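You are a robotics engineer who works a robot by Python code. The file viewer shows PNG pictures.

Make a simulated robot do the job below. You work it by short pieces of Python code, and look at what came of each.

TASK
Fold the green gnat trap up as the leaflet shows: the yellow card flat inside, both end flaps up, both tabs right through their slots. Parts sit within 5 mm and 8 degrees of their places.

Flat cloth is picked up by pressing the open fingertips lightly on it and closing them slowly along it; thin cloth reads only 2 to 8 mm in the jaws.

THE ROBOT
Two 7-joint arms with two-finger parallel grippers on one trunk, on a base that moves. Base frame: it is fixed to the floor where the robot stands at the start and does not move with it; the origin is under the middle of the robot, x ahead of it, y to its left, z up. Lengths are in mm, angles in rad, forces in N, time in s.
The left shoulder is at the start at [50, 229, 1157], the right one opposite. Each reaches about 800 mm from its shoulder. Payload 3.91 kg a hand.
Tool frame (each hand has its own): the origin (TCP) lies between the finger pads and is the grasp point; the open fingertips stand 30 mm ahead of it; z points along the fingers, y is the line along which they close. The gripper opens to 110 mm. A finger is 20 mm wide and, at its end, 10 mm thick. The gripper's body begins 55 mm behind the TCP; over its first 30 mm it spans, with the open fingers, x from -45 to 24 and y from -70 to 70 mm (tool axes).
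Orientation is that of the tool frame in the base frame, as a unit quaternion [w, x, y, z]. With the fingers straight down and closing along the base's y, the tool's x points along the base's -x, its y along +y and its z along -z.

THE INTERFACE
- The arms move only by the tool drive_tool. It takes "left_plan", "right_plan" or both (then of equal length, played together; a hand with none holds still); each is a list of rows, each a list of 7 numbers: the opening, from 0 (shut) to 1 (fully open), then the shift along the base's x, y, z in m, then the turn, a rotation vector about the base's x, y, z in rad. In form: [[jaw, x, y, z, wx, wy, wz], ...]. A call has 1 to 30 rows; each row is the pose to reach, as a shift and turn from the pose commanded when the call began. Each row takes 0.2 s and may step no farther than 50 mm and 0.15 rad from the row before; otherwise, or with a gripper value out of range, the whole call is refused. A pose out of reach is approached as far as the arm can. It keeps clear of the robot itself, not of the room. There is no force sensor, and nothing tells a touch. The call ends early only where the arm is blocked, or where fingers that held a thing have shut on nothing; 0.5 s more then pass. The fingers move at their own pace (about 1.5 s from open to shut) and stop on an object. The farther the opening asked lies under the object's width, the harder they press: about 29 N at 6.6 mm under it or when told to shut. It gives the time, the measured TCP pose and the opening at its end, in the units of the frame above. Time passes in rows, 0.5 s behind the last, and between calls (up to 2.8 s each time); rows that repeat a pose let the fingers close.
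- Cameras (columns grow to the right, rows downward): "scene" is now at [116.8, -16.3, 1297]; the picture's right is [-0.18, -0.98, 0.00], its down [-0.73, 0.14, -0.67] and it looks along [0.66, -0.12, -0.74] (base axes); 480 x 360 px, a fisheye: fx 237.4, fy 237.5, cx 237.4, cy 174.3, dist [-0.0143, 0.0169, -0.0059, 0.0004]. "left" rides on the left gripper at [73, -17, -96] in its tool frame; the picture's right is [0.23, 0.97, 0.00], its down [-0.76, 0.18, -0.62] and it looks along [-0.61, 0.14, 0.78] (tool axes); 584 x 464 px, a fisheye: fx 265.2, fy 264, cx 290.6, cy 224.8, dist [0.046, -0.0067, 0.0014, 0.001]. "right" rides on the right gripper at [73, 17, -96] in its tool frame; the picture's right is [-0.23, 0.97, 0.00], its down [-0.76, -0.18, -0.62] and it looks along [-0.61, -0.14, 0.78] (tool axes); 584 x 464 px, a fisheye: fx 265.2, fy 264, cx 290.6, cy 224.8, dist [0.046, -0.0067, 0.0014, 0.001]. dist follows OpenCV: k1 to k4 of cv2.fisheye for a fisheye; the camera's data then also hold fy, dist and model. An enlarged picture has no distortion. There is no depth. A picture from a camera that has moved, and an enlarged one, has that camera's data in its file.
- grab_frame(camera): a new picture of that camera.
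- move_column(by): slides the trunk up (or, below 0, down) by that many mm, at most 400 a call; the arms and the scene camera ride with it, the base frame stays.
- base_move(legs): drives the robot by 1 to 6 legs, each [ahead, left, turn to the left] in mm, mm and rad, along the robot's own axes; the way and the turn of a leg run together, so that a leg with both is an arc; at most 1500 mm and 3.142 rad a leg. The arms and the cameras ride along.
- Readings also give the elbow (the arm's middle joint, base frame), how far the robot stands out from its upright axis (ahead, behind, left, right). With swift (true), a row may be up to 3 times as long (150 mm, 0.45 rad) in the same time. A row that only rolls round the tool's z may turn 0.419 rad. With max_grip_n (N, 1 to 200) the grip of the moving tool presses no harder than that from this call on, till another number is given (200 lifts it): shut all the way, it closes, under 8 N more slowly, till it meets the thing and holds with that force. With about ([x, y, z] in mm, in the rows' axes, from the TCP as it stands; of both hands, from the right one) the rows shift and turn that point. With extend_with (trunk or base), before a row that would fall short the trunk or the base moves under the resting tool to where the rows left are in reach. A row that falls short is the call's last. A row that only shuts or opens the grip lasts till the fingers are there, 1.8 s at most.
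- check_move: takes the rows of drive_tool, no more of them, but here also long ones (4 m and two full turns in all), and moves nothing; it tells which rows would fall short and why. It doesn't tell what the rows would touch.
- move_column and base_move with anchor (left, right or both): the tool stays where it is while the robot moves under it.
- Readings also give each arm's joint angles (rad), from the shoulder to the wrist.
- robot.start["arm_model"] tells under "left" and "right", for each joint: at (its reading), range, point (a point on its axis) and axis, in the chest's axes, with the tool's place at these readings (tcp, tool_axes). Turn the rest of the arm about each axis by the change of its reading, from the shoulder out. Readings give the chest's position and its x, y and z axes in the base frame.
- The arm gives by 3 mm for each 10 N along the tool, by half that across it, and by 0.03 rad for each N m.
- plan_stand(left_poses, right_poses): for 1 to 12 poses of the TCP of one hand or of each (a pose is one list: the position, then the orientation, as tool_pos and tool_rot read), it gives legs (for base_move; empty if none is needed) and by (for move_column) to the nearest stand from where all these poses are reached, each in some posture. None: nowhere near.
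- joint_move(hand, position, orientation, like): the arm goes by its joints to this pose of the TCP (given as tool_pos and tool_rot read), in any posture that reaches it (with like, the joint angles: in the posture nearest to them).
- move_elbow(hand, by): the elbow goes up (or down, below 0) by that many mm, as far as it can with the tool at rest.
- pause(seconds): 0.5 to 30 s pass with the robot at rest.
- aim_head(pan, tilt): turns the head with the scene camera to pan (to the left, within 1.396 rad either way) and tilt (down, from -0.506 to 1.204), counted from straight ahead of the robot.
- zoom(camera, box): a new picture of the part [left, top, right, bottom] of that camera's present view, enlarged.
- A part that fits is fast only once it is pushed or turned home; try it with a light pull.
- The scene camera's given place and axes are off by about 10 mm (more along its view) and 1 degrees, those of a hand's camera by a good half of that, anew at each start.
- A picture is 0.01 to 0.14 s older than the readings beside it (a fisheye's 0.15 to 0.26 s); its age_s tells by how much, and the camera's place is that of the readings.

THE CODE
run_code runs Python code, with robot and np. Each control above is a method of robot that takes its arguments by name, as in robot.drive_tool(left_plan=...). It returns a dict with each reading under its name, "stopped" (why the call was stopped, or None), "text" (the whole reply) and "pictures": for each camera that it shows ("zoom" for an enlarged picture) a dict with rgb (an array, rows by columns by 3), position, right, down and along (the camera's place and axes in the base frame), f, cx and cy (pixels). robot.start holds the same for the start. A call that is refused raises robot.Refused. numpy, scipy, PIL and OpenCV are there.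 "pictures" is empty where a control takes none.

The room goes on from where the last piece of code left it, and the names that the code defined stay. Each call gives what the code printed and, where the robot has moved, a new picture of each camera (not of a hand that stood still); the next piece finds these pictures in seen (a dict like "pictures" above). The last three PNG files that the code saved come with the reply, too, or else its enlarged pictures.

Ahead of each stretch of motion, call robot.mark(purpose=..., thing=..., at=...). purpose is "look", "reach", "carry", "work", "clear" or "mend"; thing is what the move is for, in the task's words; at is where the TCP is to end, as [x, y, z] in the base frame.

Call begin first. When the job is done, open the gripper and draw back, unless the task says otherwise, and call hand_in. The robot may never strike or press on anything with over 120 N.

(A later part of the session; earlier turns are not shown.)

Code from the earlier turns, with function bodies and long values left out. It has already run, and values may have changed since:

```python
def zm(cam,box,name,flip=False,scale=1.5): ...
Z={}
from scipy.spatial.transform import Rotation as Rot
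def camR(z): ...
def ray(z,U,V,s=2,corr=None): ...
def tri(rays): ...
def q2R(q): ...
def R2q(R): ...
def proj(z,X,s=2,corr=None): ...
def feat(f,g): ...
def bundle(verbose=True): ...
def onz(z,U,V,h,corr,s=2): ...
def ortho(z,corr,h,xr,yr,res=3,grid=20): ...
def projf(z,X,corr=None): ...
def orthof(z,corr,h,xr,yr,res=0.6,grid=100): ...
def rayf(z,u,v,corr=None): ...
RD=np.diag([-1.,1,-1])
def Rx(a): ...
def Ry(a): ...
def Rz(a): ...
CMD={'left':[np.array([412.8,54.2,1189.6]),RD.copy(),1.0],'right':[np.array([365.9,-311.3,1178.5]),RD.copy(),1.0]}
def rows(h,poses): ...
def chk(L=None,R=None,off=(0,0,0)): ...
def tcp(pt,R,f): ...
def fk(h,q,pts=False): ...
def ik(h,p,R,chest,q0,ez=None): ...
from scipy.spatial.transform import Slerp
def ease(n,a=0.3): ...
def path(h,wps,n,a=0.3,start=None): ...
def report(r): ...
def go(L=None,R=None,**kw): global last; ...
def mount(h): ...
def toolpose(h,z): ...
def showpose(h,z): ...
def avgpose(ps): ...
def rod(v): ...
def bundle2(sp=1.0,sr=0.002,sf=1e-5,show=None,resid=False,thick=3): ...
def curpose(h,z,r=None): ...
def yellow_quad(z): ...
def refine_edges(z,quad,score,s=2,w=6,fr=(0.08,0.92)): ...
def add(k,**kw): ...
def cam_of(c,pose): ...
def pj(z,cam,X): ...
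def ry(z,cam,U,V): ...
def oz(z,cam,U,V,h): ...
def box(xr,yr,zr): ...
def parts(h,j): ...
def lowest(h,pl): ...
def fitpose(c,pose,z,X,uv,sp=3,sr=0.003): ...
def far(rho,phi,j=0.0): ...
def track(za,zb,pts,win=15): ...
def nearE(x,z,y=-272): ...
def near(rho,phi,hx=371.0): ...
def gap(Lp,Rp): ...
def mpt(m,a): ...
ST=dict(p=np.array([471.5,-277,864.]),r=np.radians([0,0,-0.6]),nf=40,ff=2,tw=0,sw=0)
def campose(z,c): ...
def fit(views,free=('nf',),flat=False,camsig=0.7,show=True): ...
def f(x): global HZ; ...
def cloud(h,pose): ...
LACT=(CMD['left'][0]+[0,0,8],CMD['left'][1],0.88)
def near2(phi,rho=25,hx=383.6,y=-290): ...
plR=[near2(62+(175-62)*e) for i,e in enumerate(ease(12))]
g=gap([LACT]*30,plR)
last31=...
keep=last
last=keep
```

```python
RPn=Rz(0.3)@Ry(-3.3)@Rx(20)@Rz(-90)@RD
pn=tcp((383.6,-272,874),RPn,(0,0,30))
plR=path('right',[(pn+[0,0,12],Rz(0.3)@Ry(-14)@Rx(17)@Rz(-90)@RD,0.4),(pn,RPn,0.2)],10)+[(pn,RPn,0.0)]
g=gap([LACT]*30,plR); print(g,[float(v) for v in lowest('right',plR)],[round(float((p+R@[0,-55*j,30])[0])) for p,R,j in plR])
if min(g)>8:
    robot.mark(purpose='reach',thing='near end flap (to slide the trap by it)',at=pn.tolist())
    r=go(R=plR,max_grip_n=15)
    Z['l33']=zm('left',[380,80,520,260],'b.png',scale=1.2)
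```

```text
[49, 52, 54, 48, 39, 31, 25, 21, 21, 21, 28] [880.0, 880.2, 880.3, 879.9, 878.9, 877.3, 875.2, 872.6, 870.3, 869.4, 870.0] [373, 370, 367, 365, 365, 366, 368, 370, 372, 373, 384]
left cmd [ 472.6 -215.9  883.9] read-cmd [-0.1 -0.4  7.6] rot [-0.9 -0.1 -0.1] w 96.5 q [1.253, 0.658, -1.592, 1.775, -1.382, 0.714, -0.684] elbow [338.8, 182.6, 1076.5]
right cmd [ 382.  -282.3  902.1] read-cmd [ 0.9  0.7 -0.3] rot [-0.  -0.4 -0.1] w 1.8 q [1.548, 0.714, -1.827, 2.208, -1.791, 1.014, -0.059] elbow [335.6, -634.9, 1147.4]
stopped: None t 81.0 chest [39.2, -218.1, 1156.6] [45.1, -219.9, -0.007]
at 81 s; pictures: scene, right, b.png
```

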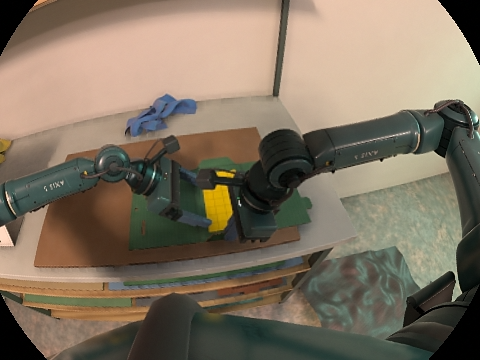

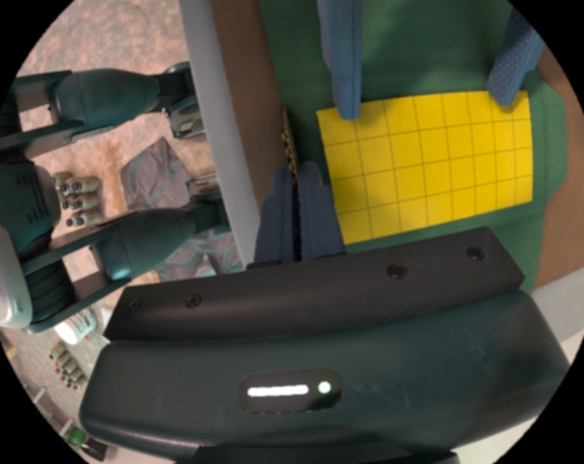

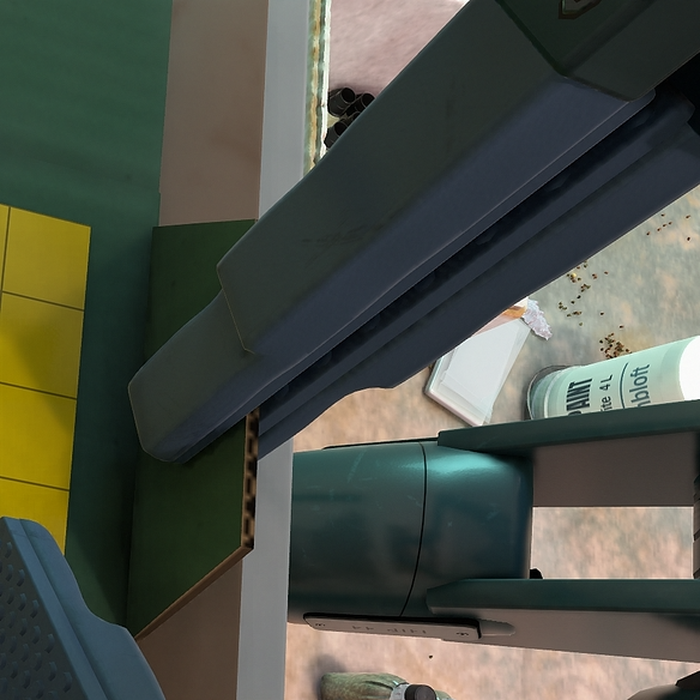

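```python
xc,yc=465.0,-397.5
dR=np.array([xc-484.2,yc+275.5,0])
RH=Rz(0.2)@Rx(-45)@Rz(90)@RD
ph=tcp((xc-2,yc+47.5,864),RH,(-9.6,0,30))
p0,R0,_=CMD['left']
Lp=[(p0+[0,0,d],R0,0.88) for d in (3,8,13,15)]
Lp+=path('left',[(ph+[0,0,7],RH,0.88)],14,start=Lp[-1])
Rp=[tuple(CMD['right'])]*4+path('right',[(pn+dR,RPn,0.0)],14)
def farE(x,z,y,t=32,lean=0,j=1.0,ref=0):
    R=Rz(0.2)@Ry(t)@Rx(lean)@Rz(-90)@RD; return (tcp((x,y,z),R,(ref,55*j,30)),R,j)
Rn=[(pn+dR+[0,-10,45],RPn,0.3),farE(xc+135,900,-430),farE(xc+134,857,-428),farE(xc+100,887,-400),farE(xc+75,865,-410,15,20)]
chk(L=Lp+[Lp[-1]]*5,R=Rp+Rn); print(gap(Lp+[Lp[-1]]*5,Rp+Rn))
```

```text
every row is in reach
[28, 28, 28, 29, 29, 29, 30, 31, 31, 32, 33, 34, 35, 35, 36, 37, 37, 37, 51, 63, 63, 23, 22]
at 81 s; pictures: scene
```

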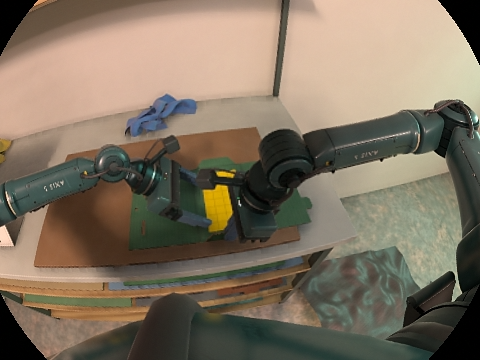

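```python
robot.mark(purpose='carry',thing='green gnat trap (far end flap over the board edge)',at=(pn+dR).tolist())
r=go(L=Lp,R=Rp)
last=robot.pause(seconds=0.5)
Z['l34']=zm('left',[60,0,520,330],'a.png',scale=2); showpose('left',Z['l34'])
```

```text
left cmd [ 462.9 -335.6  899. ] read-cmd [-0.  -1.2  0.8] rot [0.1 0.1 0. ] w 96.5 q [1.309, 0.305, -1.644, 1.634, -1.599, 0.681, -0.332] elbow [379.9, 82.4, 1078.0]
right cmd [ 362.8 -404.3  902.1] read-cmd [0.6 1.  1. ] rot [-0.1  0.1 -0. ] w 2.1 q [1.564, 1.189, -1.876, 2.334, -1.684, 1.011, -0.461] elbow [219.8, -728.7, 1153.4]
stopped: None t 85.0 chest [40.1, -217.6, 1158.8] [45.1, -219.8, -0.007]
left cam-derived [ 463.4 -336.8  898.6] minus cmd [ 0.4 -1.2 -0.4] [0.01, 0.08, 0.02]
at 86 s; pictures: scene, right, left, a.png
```

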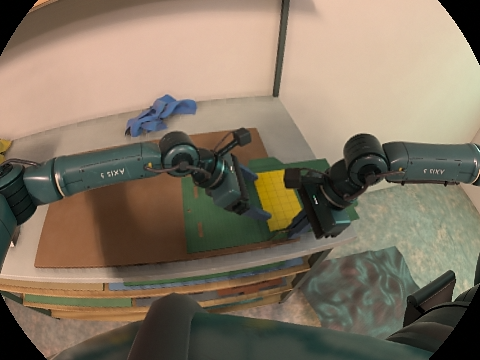

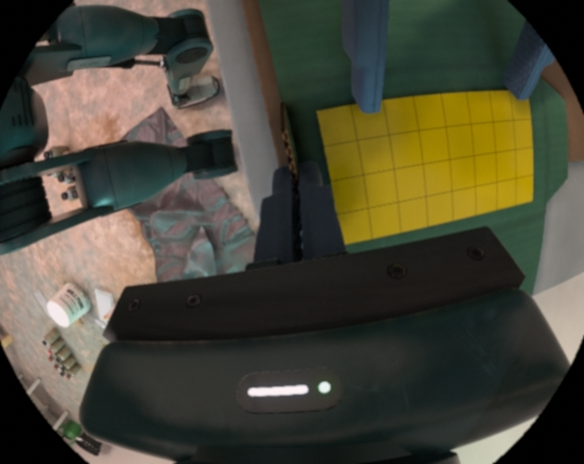

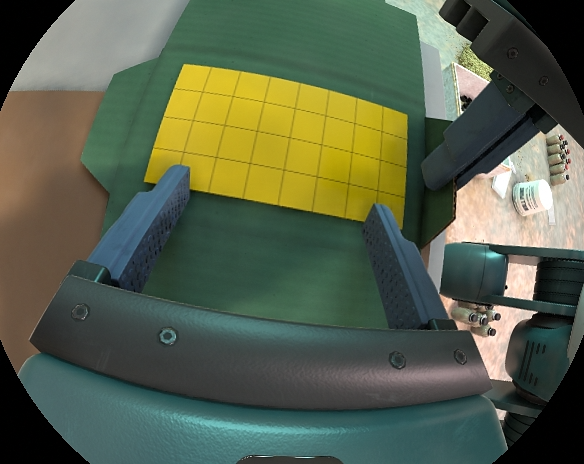

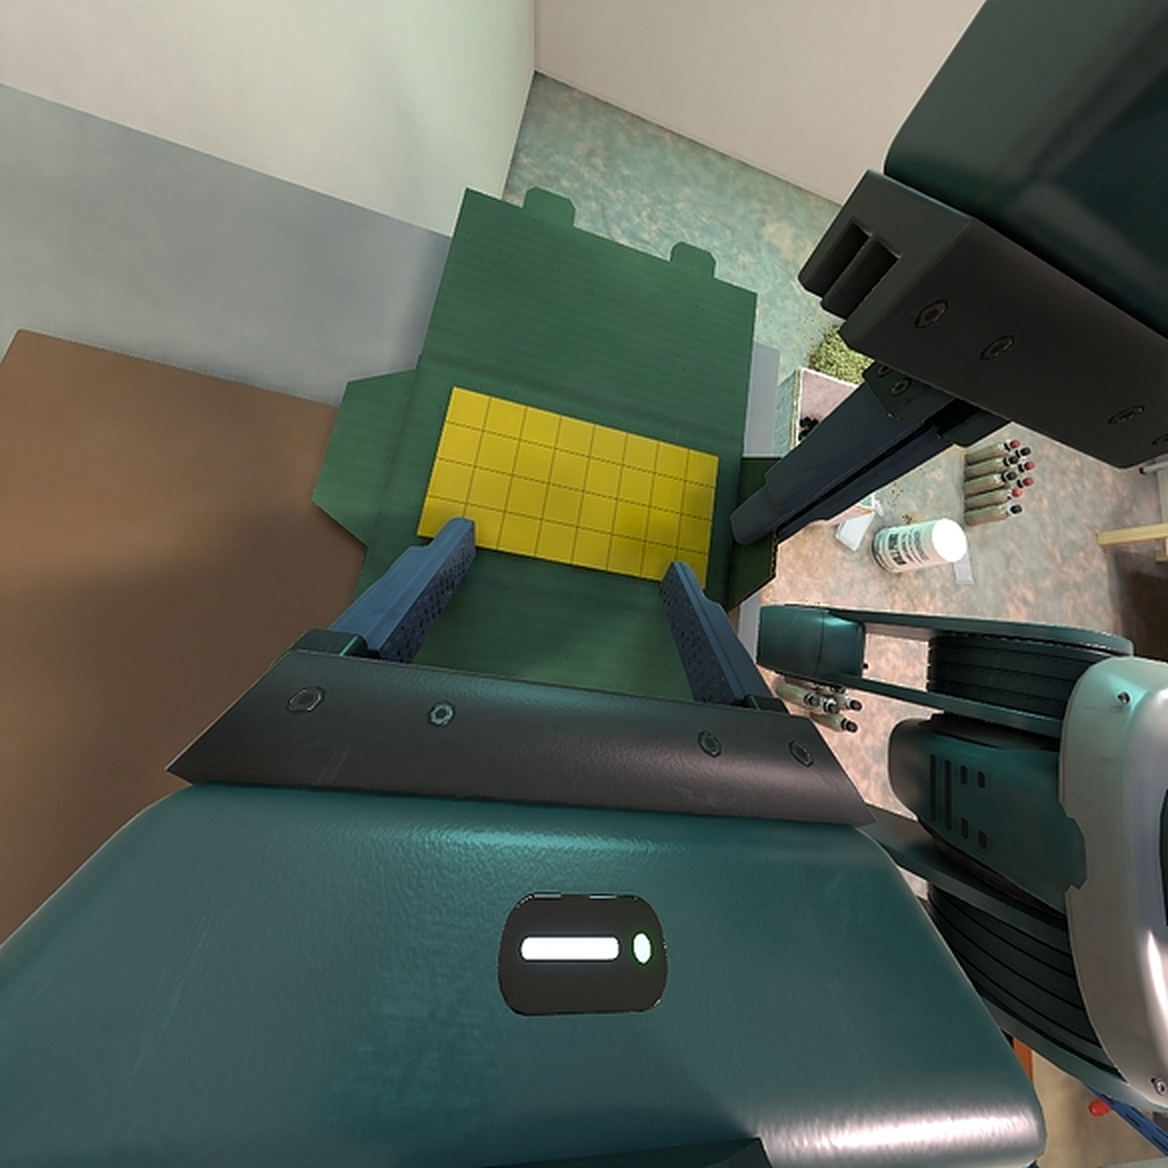

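```python
ST['p']=np.array([xc,yc,864])
s=fit({'l34':(2,dict(cNR=(718,457),cFR=(454,387),cFL=(418,533),ffR=(347,381),ffL=(313,500),ffR0=(417,369),ffL0=(366,546),twF=(467,188),twN=(757,293),nfR0=(743,457)))},free=('ff','tw'),flat=True)
cam=campose(Z['l34'],'l'); print(oz(Z['l34'],cam,339,407,861),oz(Z['l34'],cam,19,329,861))
Pl=curpose('left',Z['l34']); print('tip',Pl[0]+Pl[1]@[-9.6,0,30])
```

```text
floor [ 464.6 -398.3  864.1] rot [0.  0.  0.5] {'ff': 1.1, 'tw': -0.1} maxres 1.5 dcam [ 0.   0.  -0.3]
[ 598.4 -416.9  861. ] [ 732.6 -416.3  861. ]
tip [ 463.2 -351.1  871.1]
at 86 s; pictures: none, as the robot has not moved
```

```python
robot.mark(purpose='clear',thing='near end flap',at=(pn+dR+[0,-10,40]).tolist())
Lp=[(ph+[0,0,d],RH,0.88) for d in (4,1,-1.5,-4,-6,-7.5,-7.5)]
Rp=[tuple(CMD['right'])]*6+[(pn+dR,RPn,0.17)]
r=go(L=Lp,R=Rp,max_grip_n=200)
LACT=(ph+[0,-1,0],RH,0.88)
plR=path('right',[(pn+dR+[0,-8,35],RPn,0.2),((470,-432,965),Ry(18)@Rx(10)@Rz(-90)@RD,0.8),farE(597,885,-430.5,37),farE(597.5,856.8,-430,37)],24,a=0.3)
g=gap([LACT]*30,plR); print(g,[float(v) for v in lowest('right',plR)]); t=robot.check_move(right_plan=rows('right',plR))['text']; print(t)
if min(g)>10 and 'every row' in t:
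    robot.mark(purpose='reach',thing='far end flap',at=plR[-1][0].tolist())
    r=go(R=plR)
    Z['l35']=zm('left',[40,20,200,190],'a.png',scale=1.5); showpose('left',Z['l35'])
    Z['r20']=zm('right',[280,50,480,250],'b.png',scale=1.5); showpose('right',Z['r20'])
```

```text
left cmd [ 462.9 -335.6  884.5] read-cmd [ 0.6 -1.4  7.6] rot [-0.6 -0.1  0. ] w 96.5 q [1.286, 0.309, -1.644, 1.625, -1.599, 0.66, -0.356] elbow [379.1, 85.3, 1074.3]
right cmd [ 362.8 -404.3  902.1] read-cmd [0.1 1.3 1. ] rot [-0.   0.  -0.1] w 19.0 q [1.562, 1.189, -1.876, 2.335, -1.691, 1.009, -0.457] elbow [219.8, -728.7, 1153.4]
stopped: None t 87.2 chest [39.3, -219.4, 1159.1] [45.1, -219.9, -0.007]
[29, 31, 36, 44, 50, 53, 43, 25, 11, 10, 9, 9, 10, 28, 49, 57, 58, 63, 67, 69, 70, 73, 73, 72] [871.5, 877.5, 887.1, 898.1, 906.0, 912.6, 916.8, 919.9, 921.8, 922.5, 922.0, 920.2, 917.5, 914.2, 909.9, 904.8, 898.7, 891.9, 884.8, 878.0, 868.7, 859.0, 852.8, 850.8]
every row is in reach
at 87 s; pictures: scene, right, left
```

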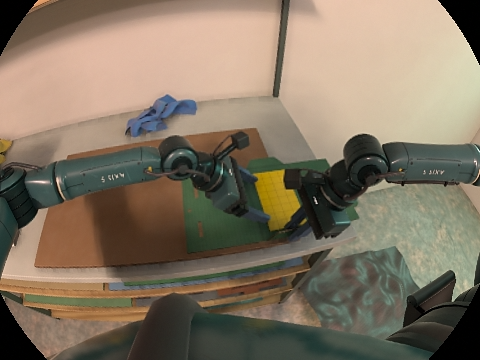

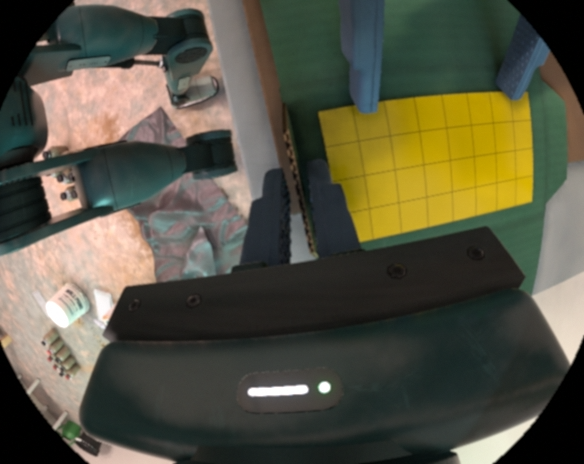

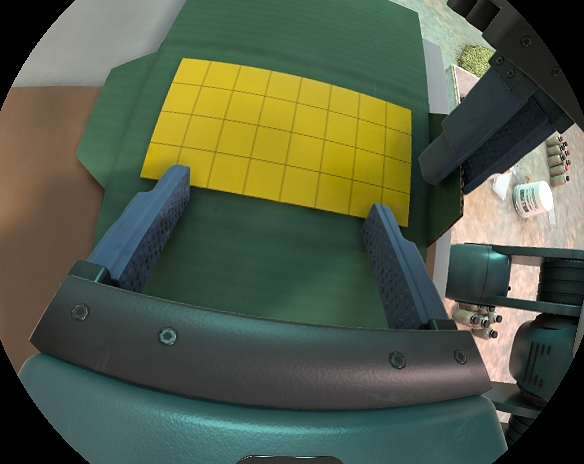

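```python
plR=path('right',[(pn+dR+[0,-10,35],RPn,0.2),((470,-455,965),Ry(18)@Rx(12)@Rz(-90)@RD,0.8),farE(597,885,-432,37),farE(597.5,856.8,-430,37)],24,a=0.3)
g=gap([LACT]*30,plR); print(g); t=robot.check_move(right_plan=rows('right',plR))['text']; print(t)
if min(g)>10 and 'every row' in t:
    robot.mark(purpose='reach',thing='far end flap',at=plR[-1][0].tolist())
    r=go(R=plR)
    Z['l35']=zm('left',[40,20,200,190],'a.png',scale=1.5); showpose('left',Z['l35'])
    Z['r20']=zm('right',[280,50,480,250],'b.png',scale=1.5); showpose('right',Z['r20'])
```

```text
[29, 31, 36, 44, 51, 56, 43, 28, 24, 26, 28, 30, 30, 39, 56, 71, 68, 68, 70, 70, 71, 73, 73, 72]
every row is in reach
left cmd [ 462.9 -335.6  884.5] read-cmd [ 0.5 -1.4  7.5] rot [-0.9 -0.  -0. ] w 96.5 q [1.3, 0.311, -1.651, 1.63, -1.59, 0.654, -0.351] elbow [381.9, 84.3, 1072.2]
right cmd [ 571.6 -430.1  913.9] read-cmd [-0.4  2.5 -0.3] rot [ 0.1 -0.1  0.2] w 107.7 q [1.492, 0.162, -1.913, 0.431, -1.121, 1.981, -1.319] elbow [395.6, -479.9, 1122.5]
stopped: None t 92.3 chest [39.8, -217.3, 1155.2] [45.1, -219.8, -0.007]
left cam-derived [ 462.8 -336.8  892. ] minus cmd [-0.1 -1.2  7.5] [-0.91, 0.09, -0.01]
right cam-derived [ 570.8 -428.9  914. ] minus cmd [-0.9  1.2  0.1] [0.24, -0.07, 0.14]
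at 92 s; pictures: scene, right, a.png, b.png
```

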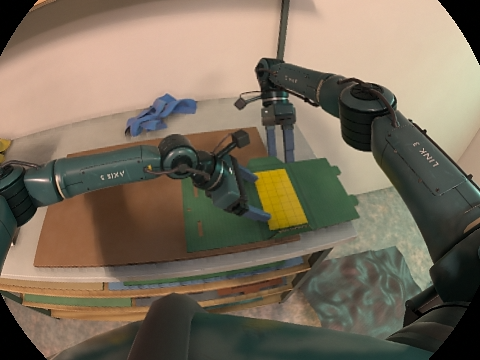

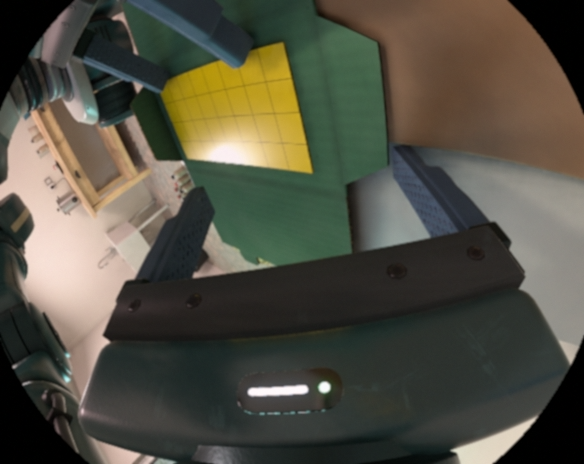

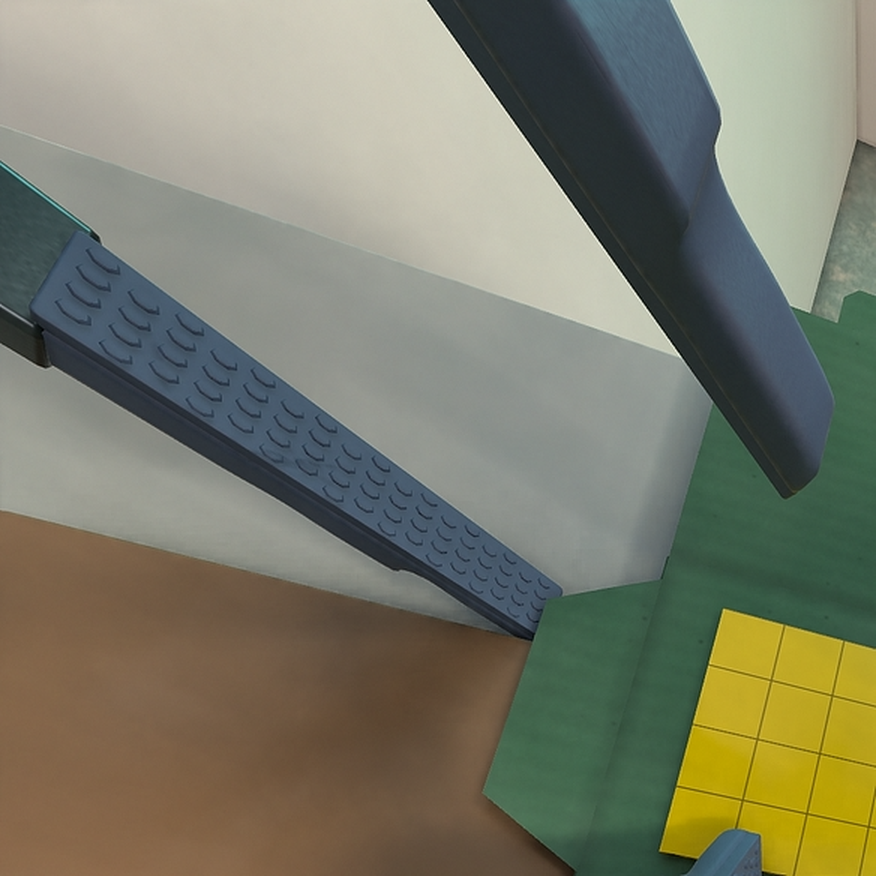

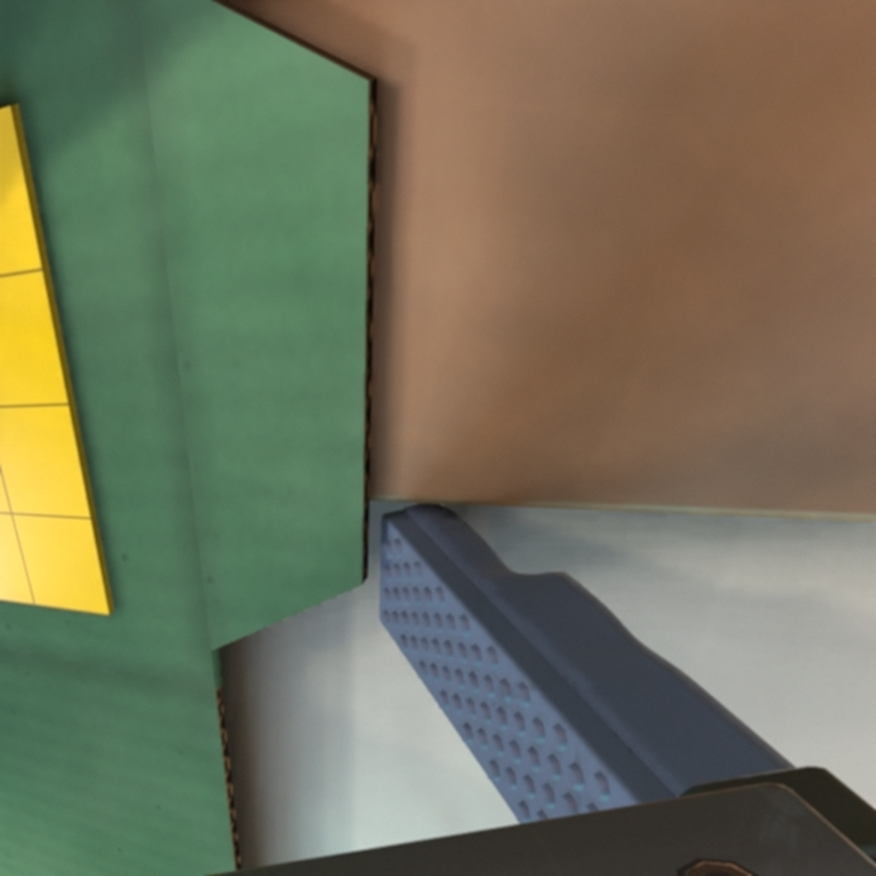

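```python
def far2(phi,rho=None,hx=564.8):
    rho=rho or np.interp(phi,[-13,0,20,45,90,170],[26.8,25.8,24.6,23.6,24.5,25])
    t=np.interp(phi,[60,170],[37,15]); lean=np.interp(phi,[50,150],[0,20]); y=np.interp(phi,[14,65,110],[-439.6,-408,-404]); a=np.radians(phi)
    p,R,j=farE(hx+rho*np.cos(a),862.8+rho*np.sin(a),y,t,lean,ref=-9.6)
    return p+R@[0,1.1,0],R,j
plR=[farE(594.5,856.7,-430,37),farE(592.5,856.6,-430,37)]+[far2(a) for a in (-11,-5,2,9,16,23,30,37,44,51,58,64,68,70)]
print(gap([LACT]*40,plR+[far2(a) for a in range(80,180,10)]))
robot.mark(purpose='work',thing='far end flap',at=far2(175)[0].tolist())
r=go(R=plR)
Z['l36']=zm('left',[40,20,200,190],'a.png',scale=1.5); showpose('left',Z['l36'])
Z['r21']=zm('right',[280,50,480,250],'b.png',scale=1.5); showpose('right',Z['r21'])
```

```text
[72, 72, 72, 71, 69, 68, 65, 61, 56, 51, 46, 42, 39, 34, 32, 31, 29, 28, 31, 34, 38, 38, 35, 33, 28, 22]
left cmd [ 462.9 -335.6  884.5] read-cmd [ 0.1 -0.9  7.6] rot [-0.9  0.   0.1] w 96.6 q [1.302, 0.312, -1.653, 1.634, -1.595, 0.654, -0.34] elbow [379.8, 84.7, 1073.2]
right cmd [ 546.4 -400.2  941.4] read-cmd [ 1.6 -0.   0.3] rot [-0.6 -0.5 -0.3] w 108.6 q [1.578, 0.346, -1.838, 0.864, -1.044, 1.876, -1.028] elbow [383.5, -535.5, 1151.3]
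stopped: None t 96.0 chest [40.0, -217.4, 1155.2] [45.0, -219.8, -0.007]
left cam-derived [ 462.4 -336.2  892. ] minus cmd [-0.5 -0.6  7.5] [-0.8, 0.13, 0.15]
right cam-derived [ 547.4 -399.3  941.9] minus cmd [1.  0.8 0.5] [-0.48, -0.42, -0.4]
at 96 s; pictures: scene, right, a.png, b.png
```

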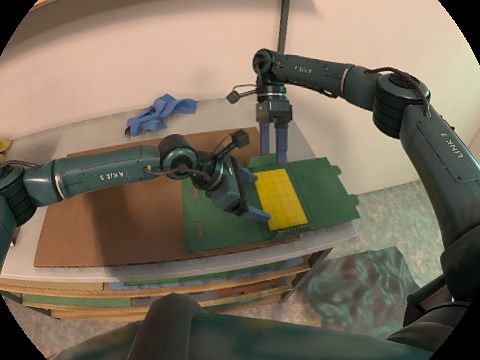

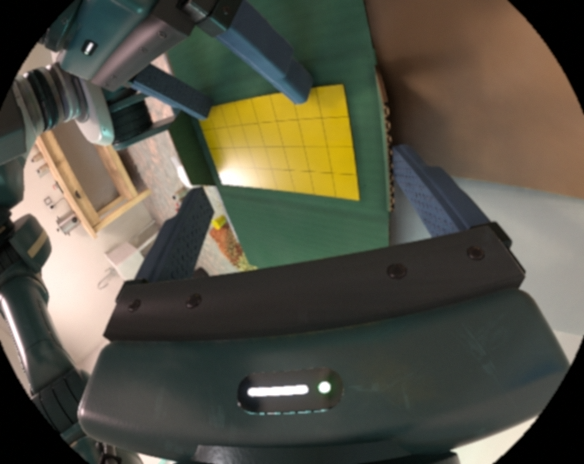

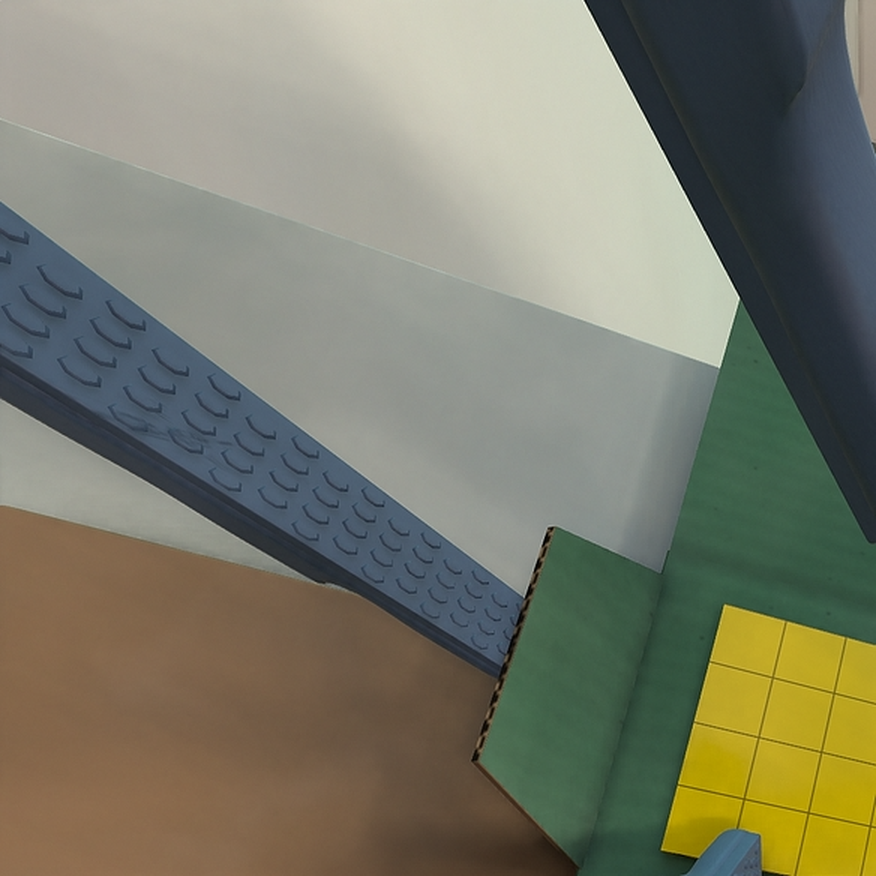

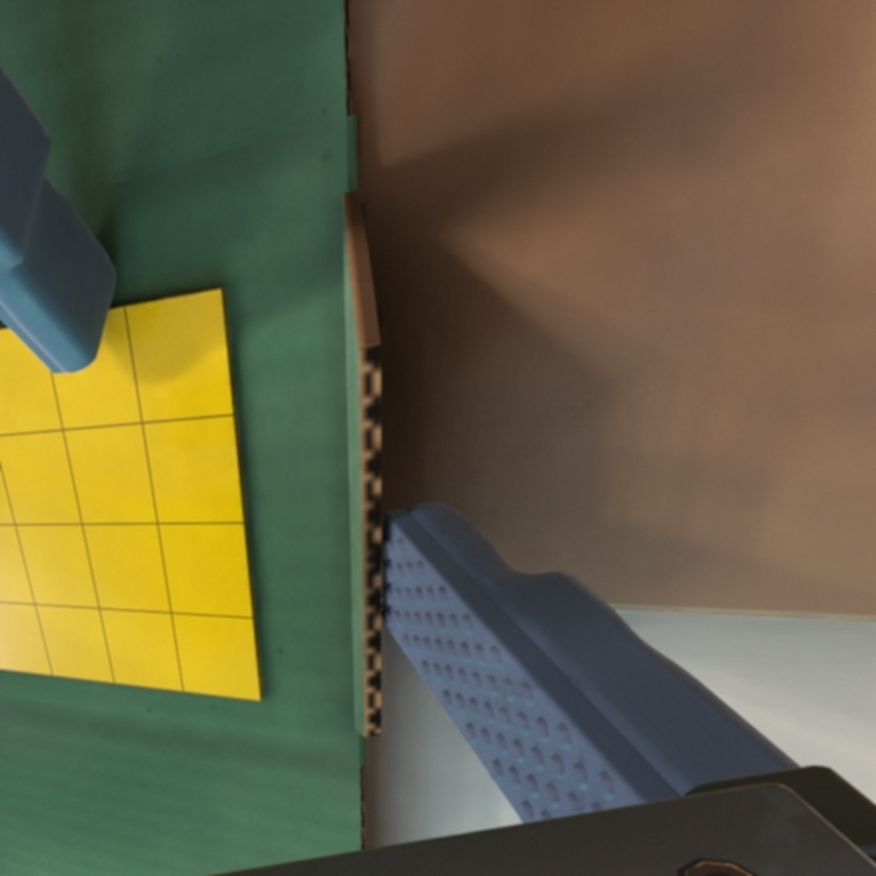

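```python
r=go(R=[far2(70+(175-70)*e,hx=564.4) for e in ease(14)])
Z['l37']=zm('left',[60,30,220,200],'a.png',scale=1.2); last37=last
robot.mark(purpose='clear',thing='far end flap',at=far2(70)[0].tolist())
def far3(phi):
    a=np.radians(phi); return farE(564.4+25*np.cos(a),862.8+25*np.sin(a),-404,np.interp(phi,[60,170],[25,15]),20,ref=-9.6)
r=go(R=[far3(175+(72-175)*e) for e in ease(8)])
Z['l38']=zm('left',[60,30,220,200],'b.png',scale=1.5); showpose('left',Z['l38'])
Z['r22']=zm('right',[280,30,480,230],'c.png',scale=1.5); showpose('right',Z['r22'])
```

```text
left cmd [ 462.9 -335.6  884.5] read-cmd [ 0.3 -1.4  7.5] rot [-0.9 -0.1  0.1] w 96.5 q [1.297, 0.309, -1.653, 1.627, -1.59, 0.653, -0.354] elbow [378.8, 84.6, 1072.9]
right cmd [ 495.6 -405.4  909.3] read-cmd [0.3 0.6 4.1] rot [ 0.  -0.6 -0.3] w 107.3 q [1.562, 0.805, -1.784, 1.576, -1.141, 1.302, -0.864] elbow [317.6, -658.7, 1152.3]
stopped: None t 98.9 chest [38.9, -217.9, 1156.7] [45.0, -219.9, -0.007]
left cmd [ 462.9 -335.6  884.5] read-cmd [ 0.5 -1.5  7.5] rot [-0.8 -0.  -0.1] w 96.5 q [1.297, 0.309, -1.653, 1.627, -1.59, 0.653, -0.353] elbow [378.8, 84.6, 1072.9]
right cmd [ 534.6 -405.4  937.6] read-cmd [0.7 1.5 0.5] rot [-0.1 -0.1  0.1] w 107.9 q [1.562, 0.632, -1.747, 1.227, -1.0, 1.55, -0.965] elbow [350.2, -614.9, 1150.0]
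stopped: None t 100.8 chest [39.4, -217.9, 1156.6] [45.0, -219.9, -0.007]
left cam-derived [ 462.8 -336.8  892. ] minus cmd [-0.1 -1.3  7.5] [-0.89, 0.1, -0.02]
right cam-derived [ 534.  -404.   937.2] minus cmd [-0.6  1.4 -0.4] [-0.01, -0.16, 0.02]
at 101 s; pictures: scene, right, a.png, b.png, c.png
```

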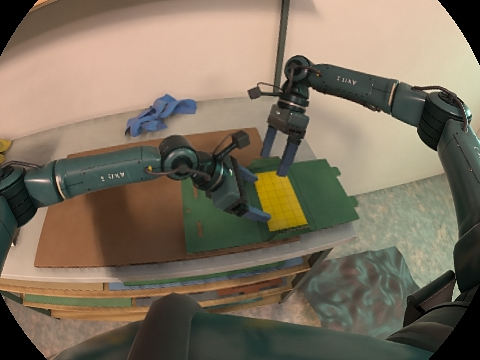

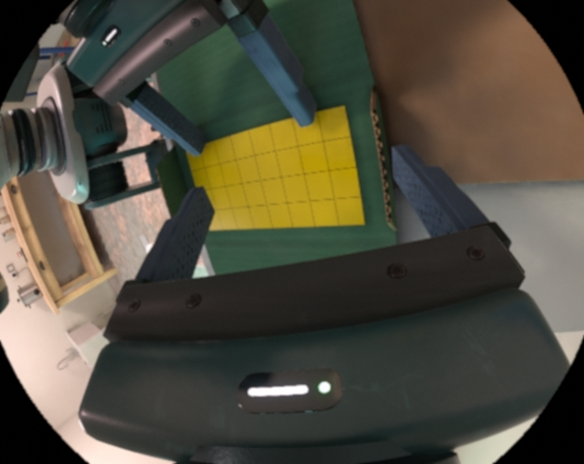

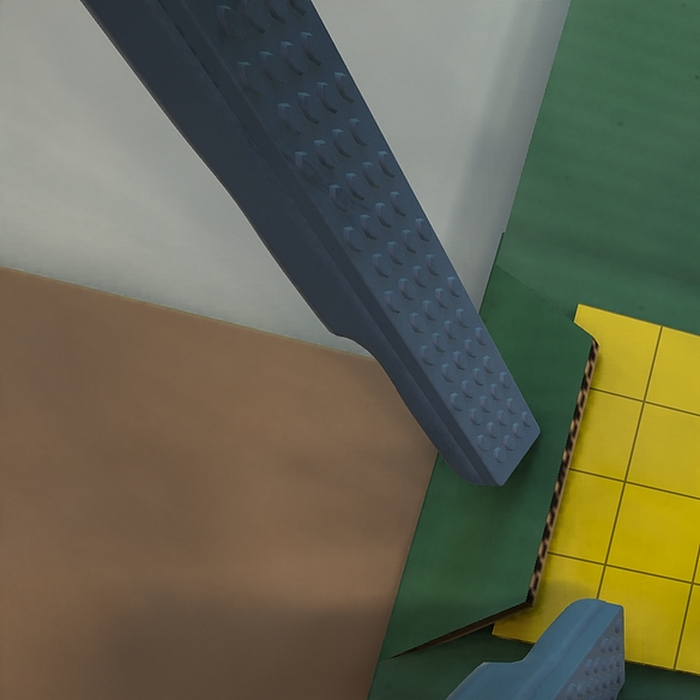

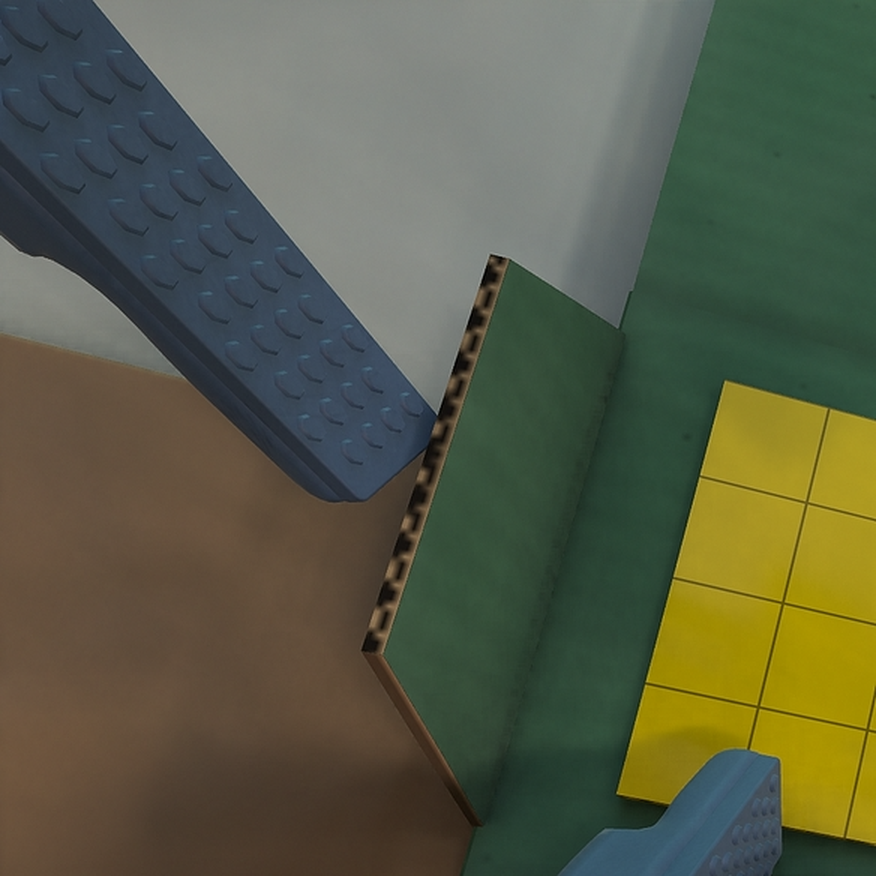

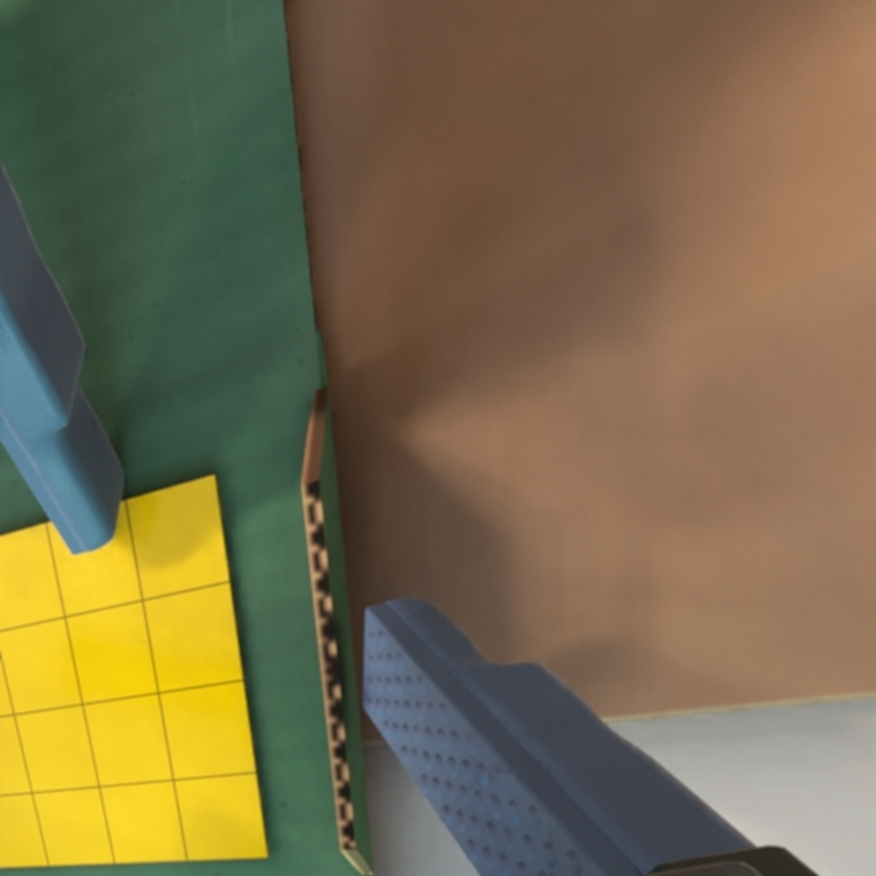

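```python
ST['ff']=87
Z['l39']=zm('left',[380,80,520,260],'a.png',scale=1.5)
s=fit({'l38':(1.5,dict(cFR=(725,381),cFL=(618,795),ffR=(510,260),ffL=(384,655),ffR0=(626,332),ffL0=(485,824))),
       'r22':(1.5,dict(cFL=(215,476),cFR=(268,858),ffL=(301,484),ffR=(341,850),ffL0=(316,391)))},free=('ff',),flat=True)
```

```text
floor [ 465.1 -397.1  863.9] rot [-0.1  0.   0.3] {'ff': 87.5} maxres 5.1 dcam [ 1.3  0.9  0.7 -1.3 -0.9 -0.1]
at 101 s; pictures: a.png
```

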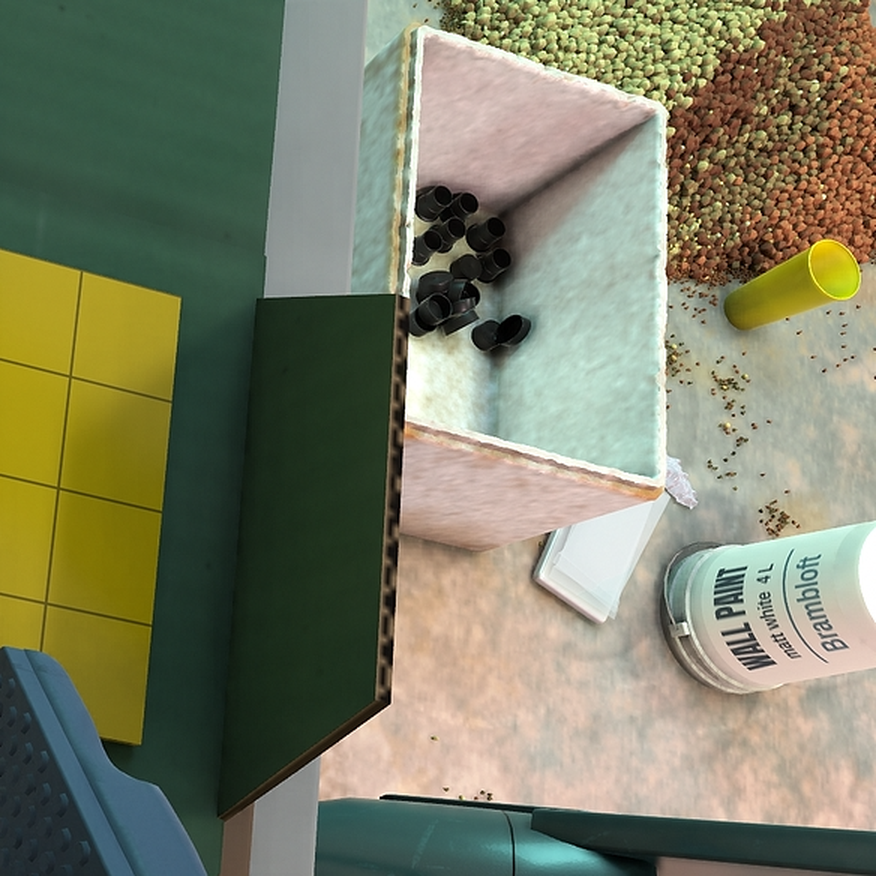

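```python
s=fit({'l38':(1.5,dict(cFR=(725,381),cFL=(618,795),ffR=(510,260),ffL=(384,655),ffR0=(626,332),ffL0=(485,824))),
       'l39':(1.5,dict(cNR=(181,297),cNL=(141,743),nfR=(395,294),nfL=(375,700),nfR0=(257,298),nfL0=(218,816)))},free=('ff','nf'),flat=True,camsig=0.1)
print(s.fun)
```

```text
floor [ 462.5 -397.7  864. ] rot [-0.  -0.   0.3] {'ff': 86.4, 'nf': 86.9} maxres 4.5 dcam [-0.  0. -0.  0. -0.  0.]
[-0.9 -0.1 -2.   1.6  0.5 -3.6 -0.1 -0.9  4.2  0.9  4.5  2.1  0.3  2.  -0.1  3.8  0.7 -2.1 -0.1 -0.8 -0.8 -0.8 -1.5  0.2 -0.3  0.1 -0.   0.3 -0.1
  0.  -0.1 -0.   0.  -0.  -0.2 -0.2]
at 101 s; pictures: none, as the robot has not moved
```

```python
Z['l40']=zm('left',[150,0,450,120],'a.png',scale=2)
PSI=35
def Rwall(th,psi=PSI,yaw=0.3):
    a=np.radians(th); s=np.radians(psi); X=np.array([1.,0,0]); et=np.array([0,-np.cos(a),np.sin(a)])
    z=np.cos(s)*X-np.sin(s)*et; x=np.sin(s)*X+np.cos(s)*et
    return Rz(yaw)@np.array([x,np.cross(z,x),z]).T
def et(th): a=np.radians(th); return np.array([0,-np.cos(a),np.sin(a)])
def grip(th,xc,yc,j=0.0,dz=0):
    R=Rwall(th); return (tcp(np.array([xc-99.3+36,yc-60,862.5+dz])+62*et(th),R,(0,0,30)),R,j)
xc,yc=463.8,-397.8; T0=32; JW=0.36
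def scoop(x,y,z): R=Rwall(T0); return (tcp((x,y,z),R,(0,55*JW,30)),R,JW)
def raise_(u):
    phi=T0*u; d=5+48*u**2; Q=np.array([0,yc-60,861.0])+115.5*et(phi)-d*et(T0)
    return scoop(390+10.5*u**3,Q[1],Q[2])
p0,R0,_=CMD['right']
Rm=Slerp([0,1],Rot.from_matrix([R0,Rwall(T0)]))([0.55,0.95]).as_matrix()
A1=path('right',[(p0+[4,-8,22],R0,1.0),((450,-545,965),Rm[0],0.55),(scoop(378,-612,880)[0],Rm[1],JW),scoop(385,-596,854),scoop(390,-571,854)],30,a=0.25)
A2=[raise_(u) for u in ease(12)]+[grip(T0,xc,yc,0.1)]
def table_clear(h,pl):
    out=[]
    for P in pl:
        c=cloud(h,P); d=[]
        for lo,hi in (((331,-557,820),(900,900,849)),((355.5,-416.6,849),(733,202,861))):
            d.append(np.linalg.norm(np.maximum(0,np.maximum(np.array(lo)-c,c-np.array(hi))),axis=1).min())
        out.append(round(float(min(d))))
    return out
print(table_clear('right',A1+A2)); print(gap([LACT]*50,A1+A2))
chk(R=A1)
key=A1[2::3]+A2[3::4]+[grip(T0,xc,yc)]
for X2 in (520,550,570):
    print(X2,end=' '); chk(R=key+[grip(th,xc+(X2-xc)*min(1,(th-T0)/45),yc) for th in (45,60,75,90,105,124,128)],L=[tuple(CMD['left'])]*len(key)+[(ph+[60,180,20],RH,0.27)]*7)
```

```text
[24, 35, 43, 45, 48, 53, 60, 62, 63, 64, 65, 66, 66, 67, 68, 69, 69, 68, 67, 65, 64, 63, 62, 60, 56, 46, 32, 20, 10, 7, 8, 10, 11, 14, 18, 22, 26, 28, 30, 30, 28, 28, 20]
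[47, 49, 55, 62, 69, 75, 81, 87, 94, 100, 107, 114, 123, 131, 141, 150, 160, 172, 183, 191, 199, 206, 212, 216, 218, 213, 200, 187, 178, 175, 173, 173, 173, 171, 168, 163, 158, 151, 142, 134, 128, 125, 133]
every row is in reach
520 right hand would fall short: row 17, 18, 19, 20, 21 (row 17: joint 2, 4, 7 at its end (1 is at the shoulder); short by 19.0 mm and 0.192 rad; another posture of the arm reaches the last pose; with extend_with the robot looks for a place from which the rows are in reach)
550 right hand would fall short: row 17, 18, 19, 20, 21 (row 17: joint 2, 7 at its end (1 is at the shoulder); short by 22.0 mm and 0.192 rad; another posture of the arm reaches the last pose; with extend_with the robot looks for a place from which the rows are in reach)
570 right hand would fall short: row 17, 18, 19, 20, 21 (row 17: joint 2, 7 at its end (1 is at the shoulder); short by 25.0 mm and 0.175 rad; another posture of the arm reaches the last pose; with extend_with the robot looks for a place from which the rows are in reach)
at 101 s; pictures: scene, a.png
```

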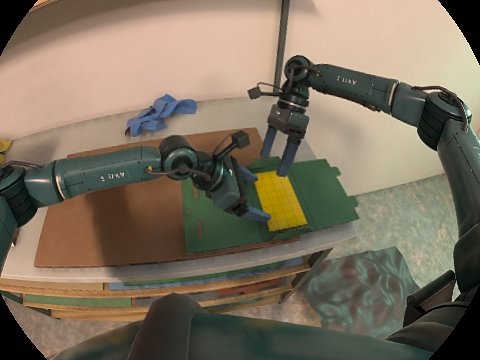

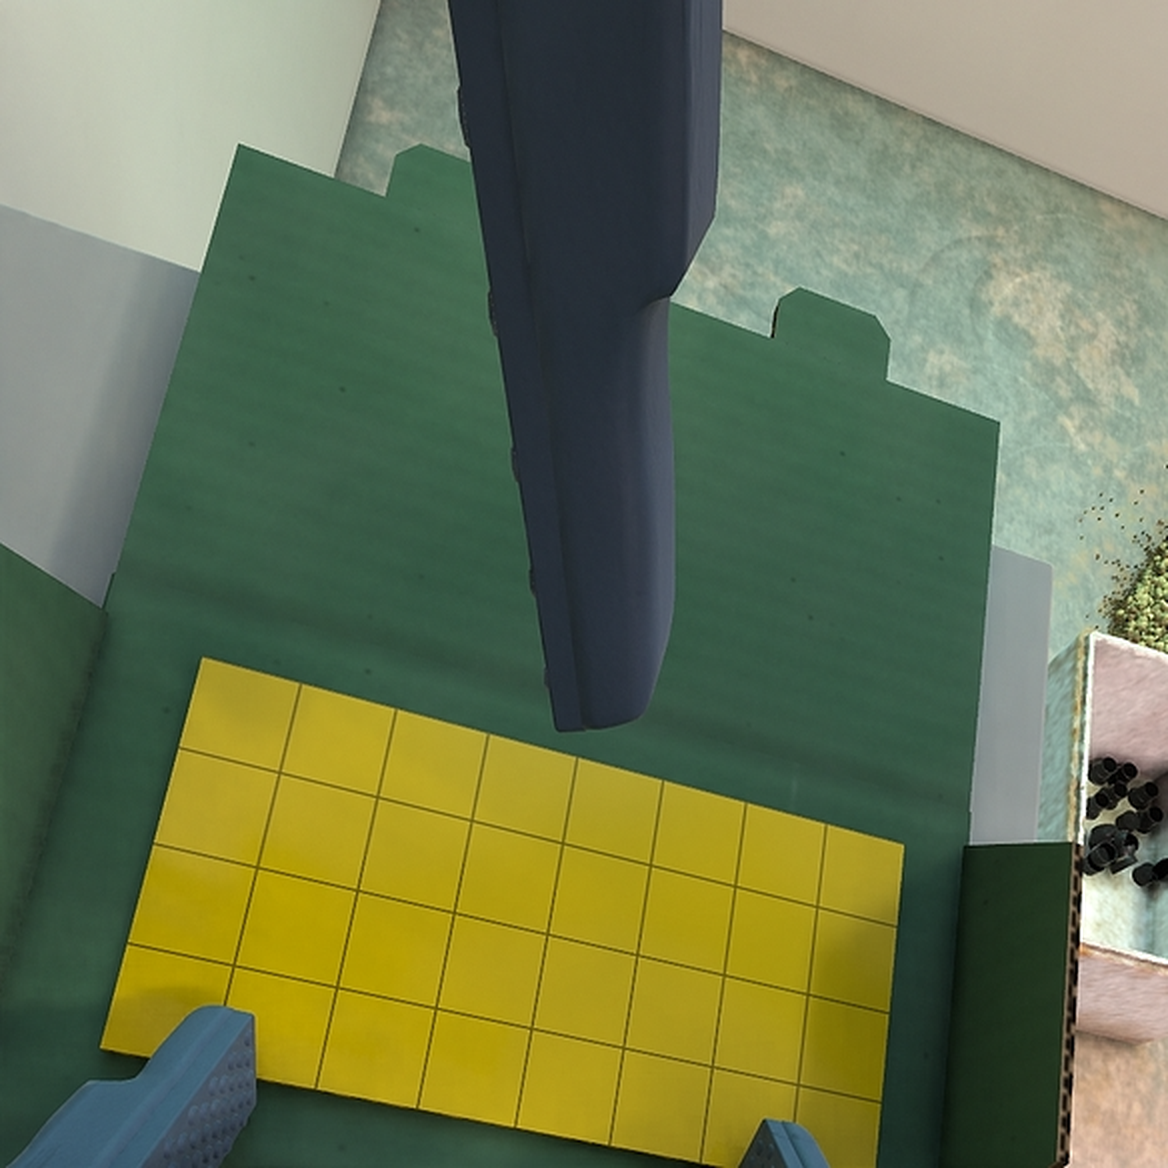

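```python
cam=campose(Z['l40'],'l')
for uv,h in [((1000,422),864),((238,143),864),((1052,564),849),((0,205),849),((888,379),864),((774,338),864)]: print(oz(Z['l40'],cam,*uv,h))
ch=np.array([39.4,-218,1157.])
def follow(h,pl,q,ch,ez=None,every=1):
    for i,(p,R,j) in enumerate(pl):
        q,e,el,w=ik(h,p,R,ch,np.array(q),ez=ez)
        if i%every==every-1: print(i,q.round(2).tolist(),round(e,1),'el',el,'wr',w)
    return q
q=follow('right',A1[1::2]+A2[1::2],last['right_joint angles'],ch,ez=-60,every=3)
q=follow('right',[grip(th,xc+(560-xc)*min(1,(th-T0)/45),yc) for th in range(32,130,6)],q,ch,ez=-60,every=2)
```

```text
[ 364.2 -574.   864. ]
[ 563.6 -572.8  864. ]
[ 331.9 -557.5  849. ]
[ 618.7 -556.4  849. ]
[ 397.6 -574.4  864. ]
[ 430. -574.  864.]
2 [1.28, 0.78, -1.22, 1.3, -1.19, 1.69, -0.77] 0.0 el [ 316.1 -650.7 1097. ] wr [ 591.3 -531.  1117.3]
5 [1.0, 1.2, -1.05, 1.61, -0.96, 1.32, -0.59] 0.0 el [ 202.1 -730.2 1097.1] wr [ 490.4 -645.  1092. ]
8 [2.35, 1.76, -2.57, 1.88, -0.72, 0.94, -0.55] 0.1 el [  66.5 -753.3 1110.7] wr [ 359.5 -713.3 1056.3]
11 [1.87, 2.15, -2.32, 2.03, -0.51, 0.66, -0.68] 0.0 el [ -56.9 -714.3 1096.9] wr [ 222.  -730.3  985.5]
14 [1.8, 2.01, -2.57, 2.12, 0.37, 0.34, -1.5] 0.1 el [ -25.1 -732.5 1113.7] wr [ 210.3 -668.5  937.8]
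17 [1.87, 2.12, -2.51, 2.23, -0.2, 0.24, -0.94] 0.0 el [ -51.8 -717.1 1097.1] wr [ 211.6 -651.9  967.5]
20 [1.86, 2.0, -2.57, 2.34, 0.9, 0.1, -2.01] 0.1 el [ -20.1 -733.4 1107.3] wr [ 220.8 -608.3  977.9]
1 [1.86, 1.92, -2.57, 2.32, 1.78, 0.1, -2.93] 0.1 el [   1.1 -741.6 1113.5] wr [ 233.6 -607.1  978.4]
3 [-0.57, 2.0, -0.37, 2.38, 2.14, 0.71, -3.0] 0.7 el [ 171.9 -731.3 1251. ] wr [ 259.3 -580.2 1006.2]
5 [-0.78, 2.46, -0.21, 2.41, 2.43, 0.97, -3.0] 0.6 el [ 270.7 -646.3 1311.6] wr [ 284.7 -547.2 1028. ]
7 [-0.75, 2.57, -0.19, 2.34, 2.49, 0.88, -3.0] 38.5 el [ 279.5 -619.  1332.5] wr [ 316.6 -548.3 1042.5]
9 [-0.68, 2.57, -0.22, 2.28, 2.4, 0.73, -3.0] 93.0 el [ 267.  -619.5 1344.6] wr [ 335.3 -564.1 1057. ]
11 [-0.61, 2.57, -0.23, 2.23, 2.29, 0.56, -3.0] 145.9 el [ 252.8 -619.7 1357. ] wr [ 353.3 -576.2 1076.9]
13 [-0.54, 2.57, -0.2, 2.17, 2.16, 0.35, -3.0] 195.3 el [ 238.1 -619.2 1368.5] wr [ 376.3 -579.8 1104.3]
15 [-0.48, 2.57, -0.11, 2.11, 2.0, 0.09, -3.0] 239.3 el [ 226.9 -617.7 1377.1] wr [ 402.1 -568.7 1137.7]
at 101 s; pictures: none, as the robot has not moved
```

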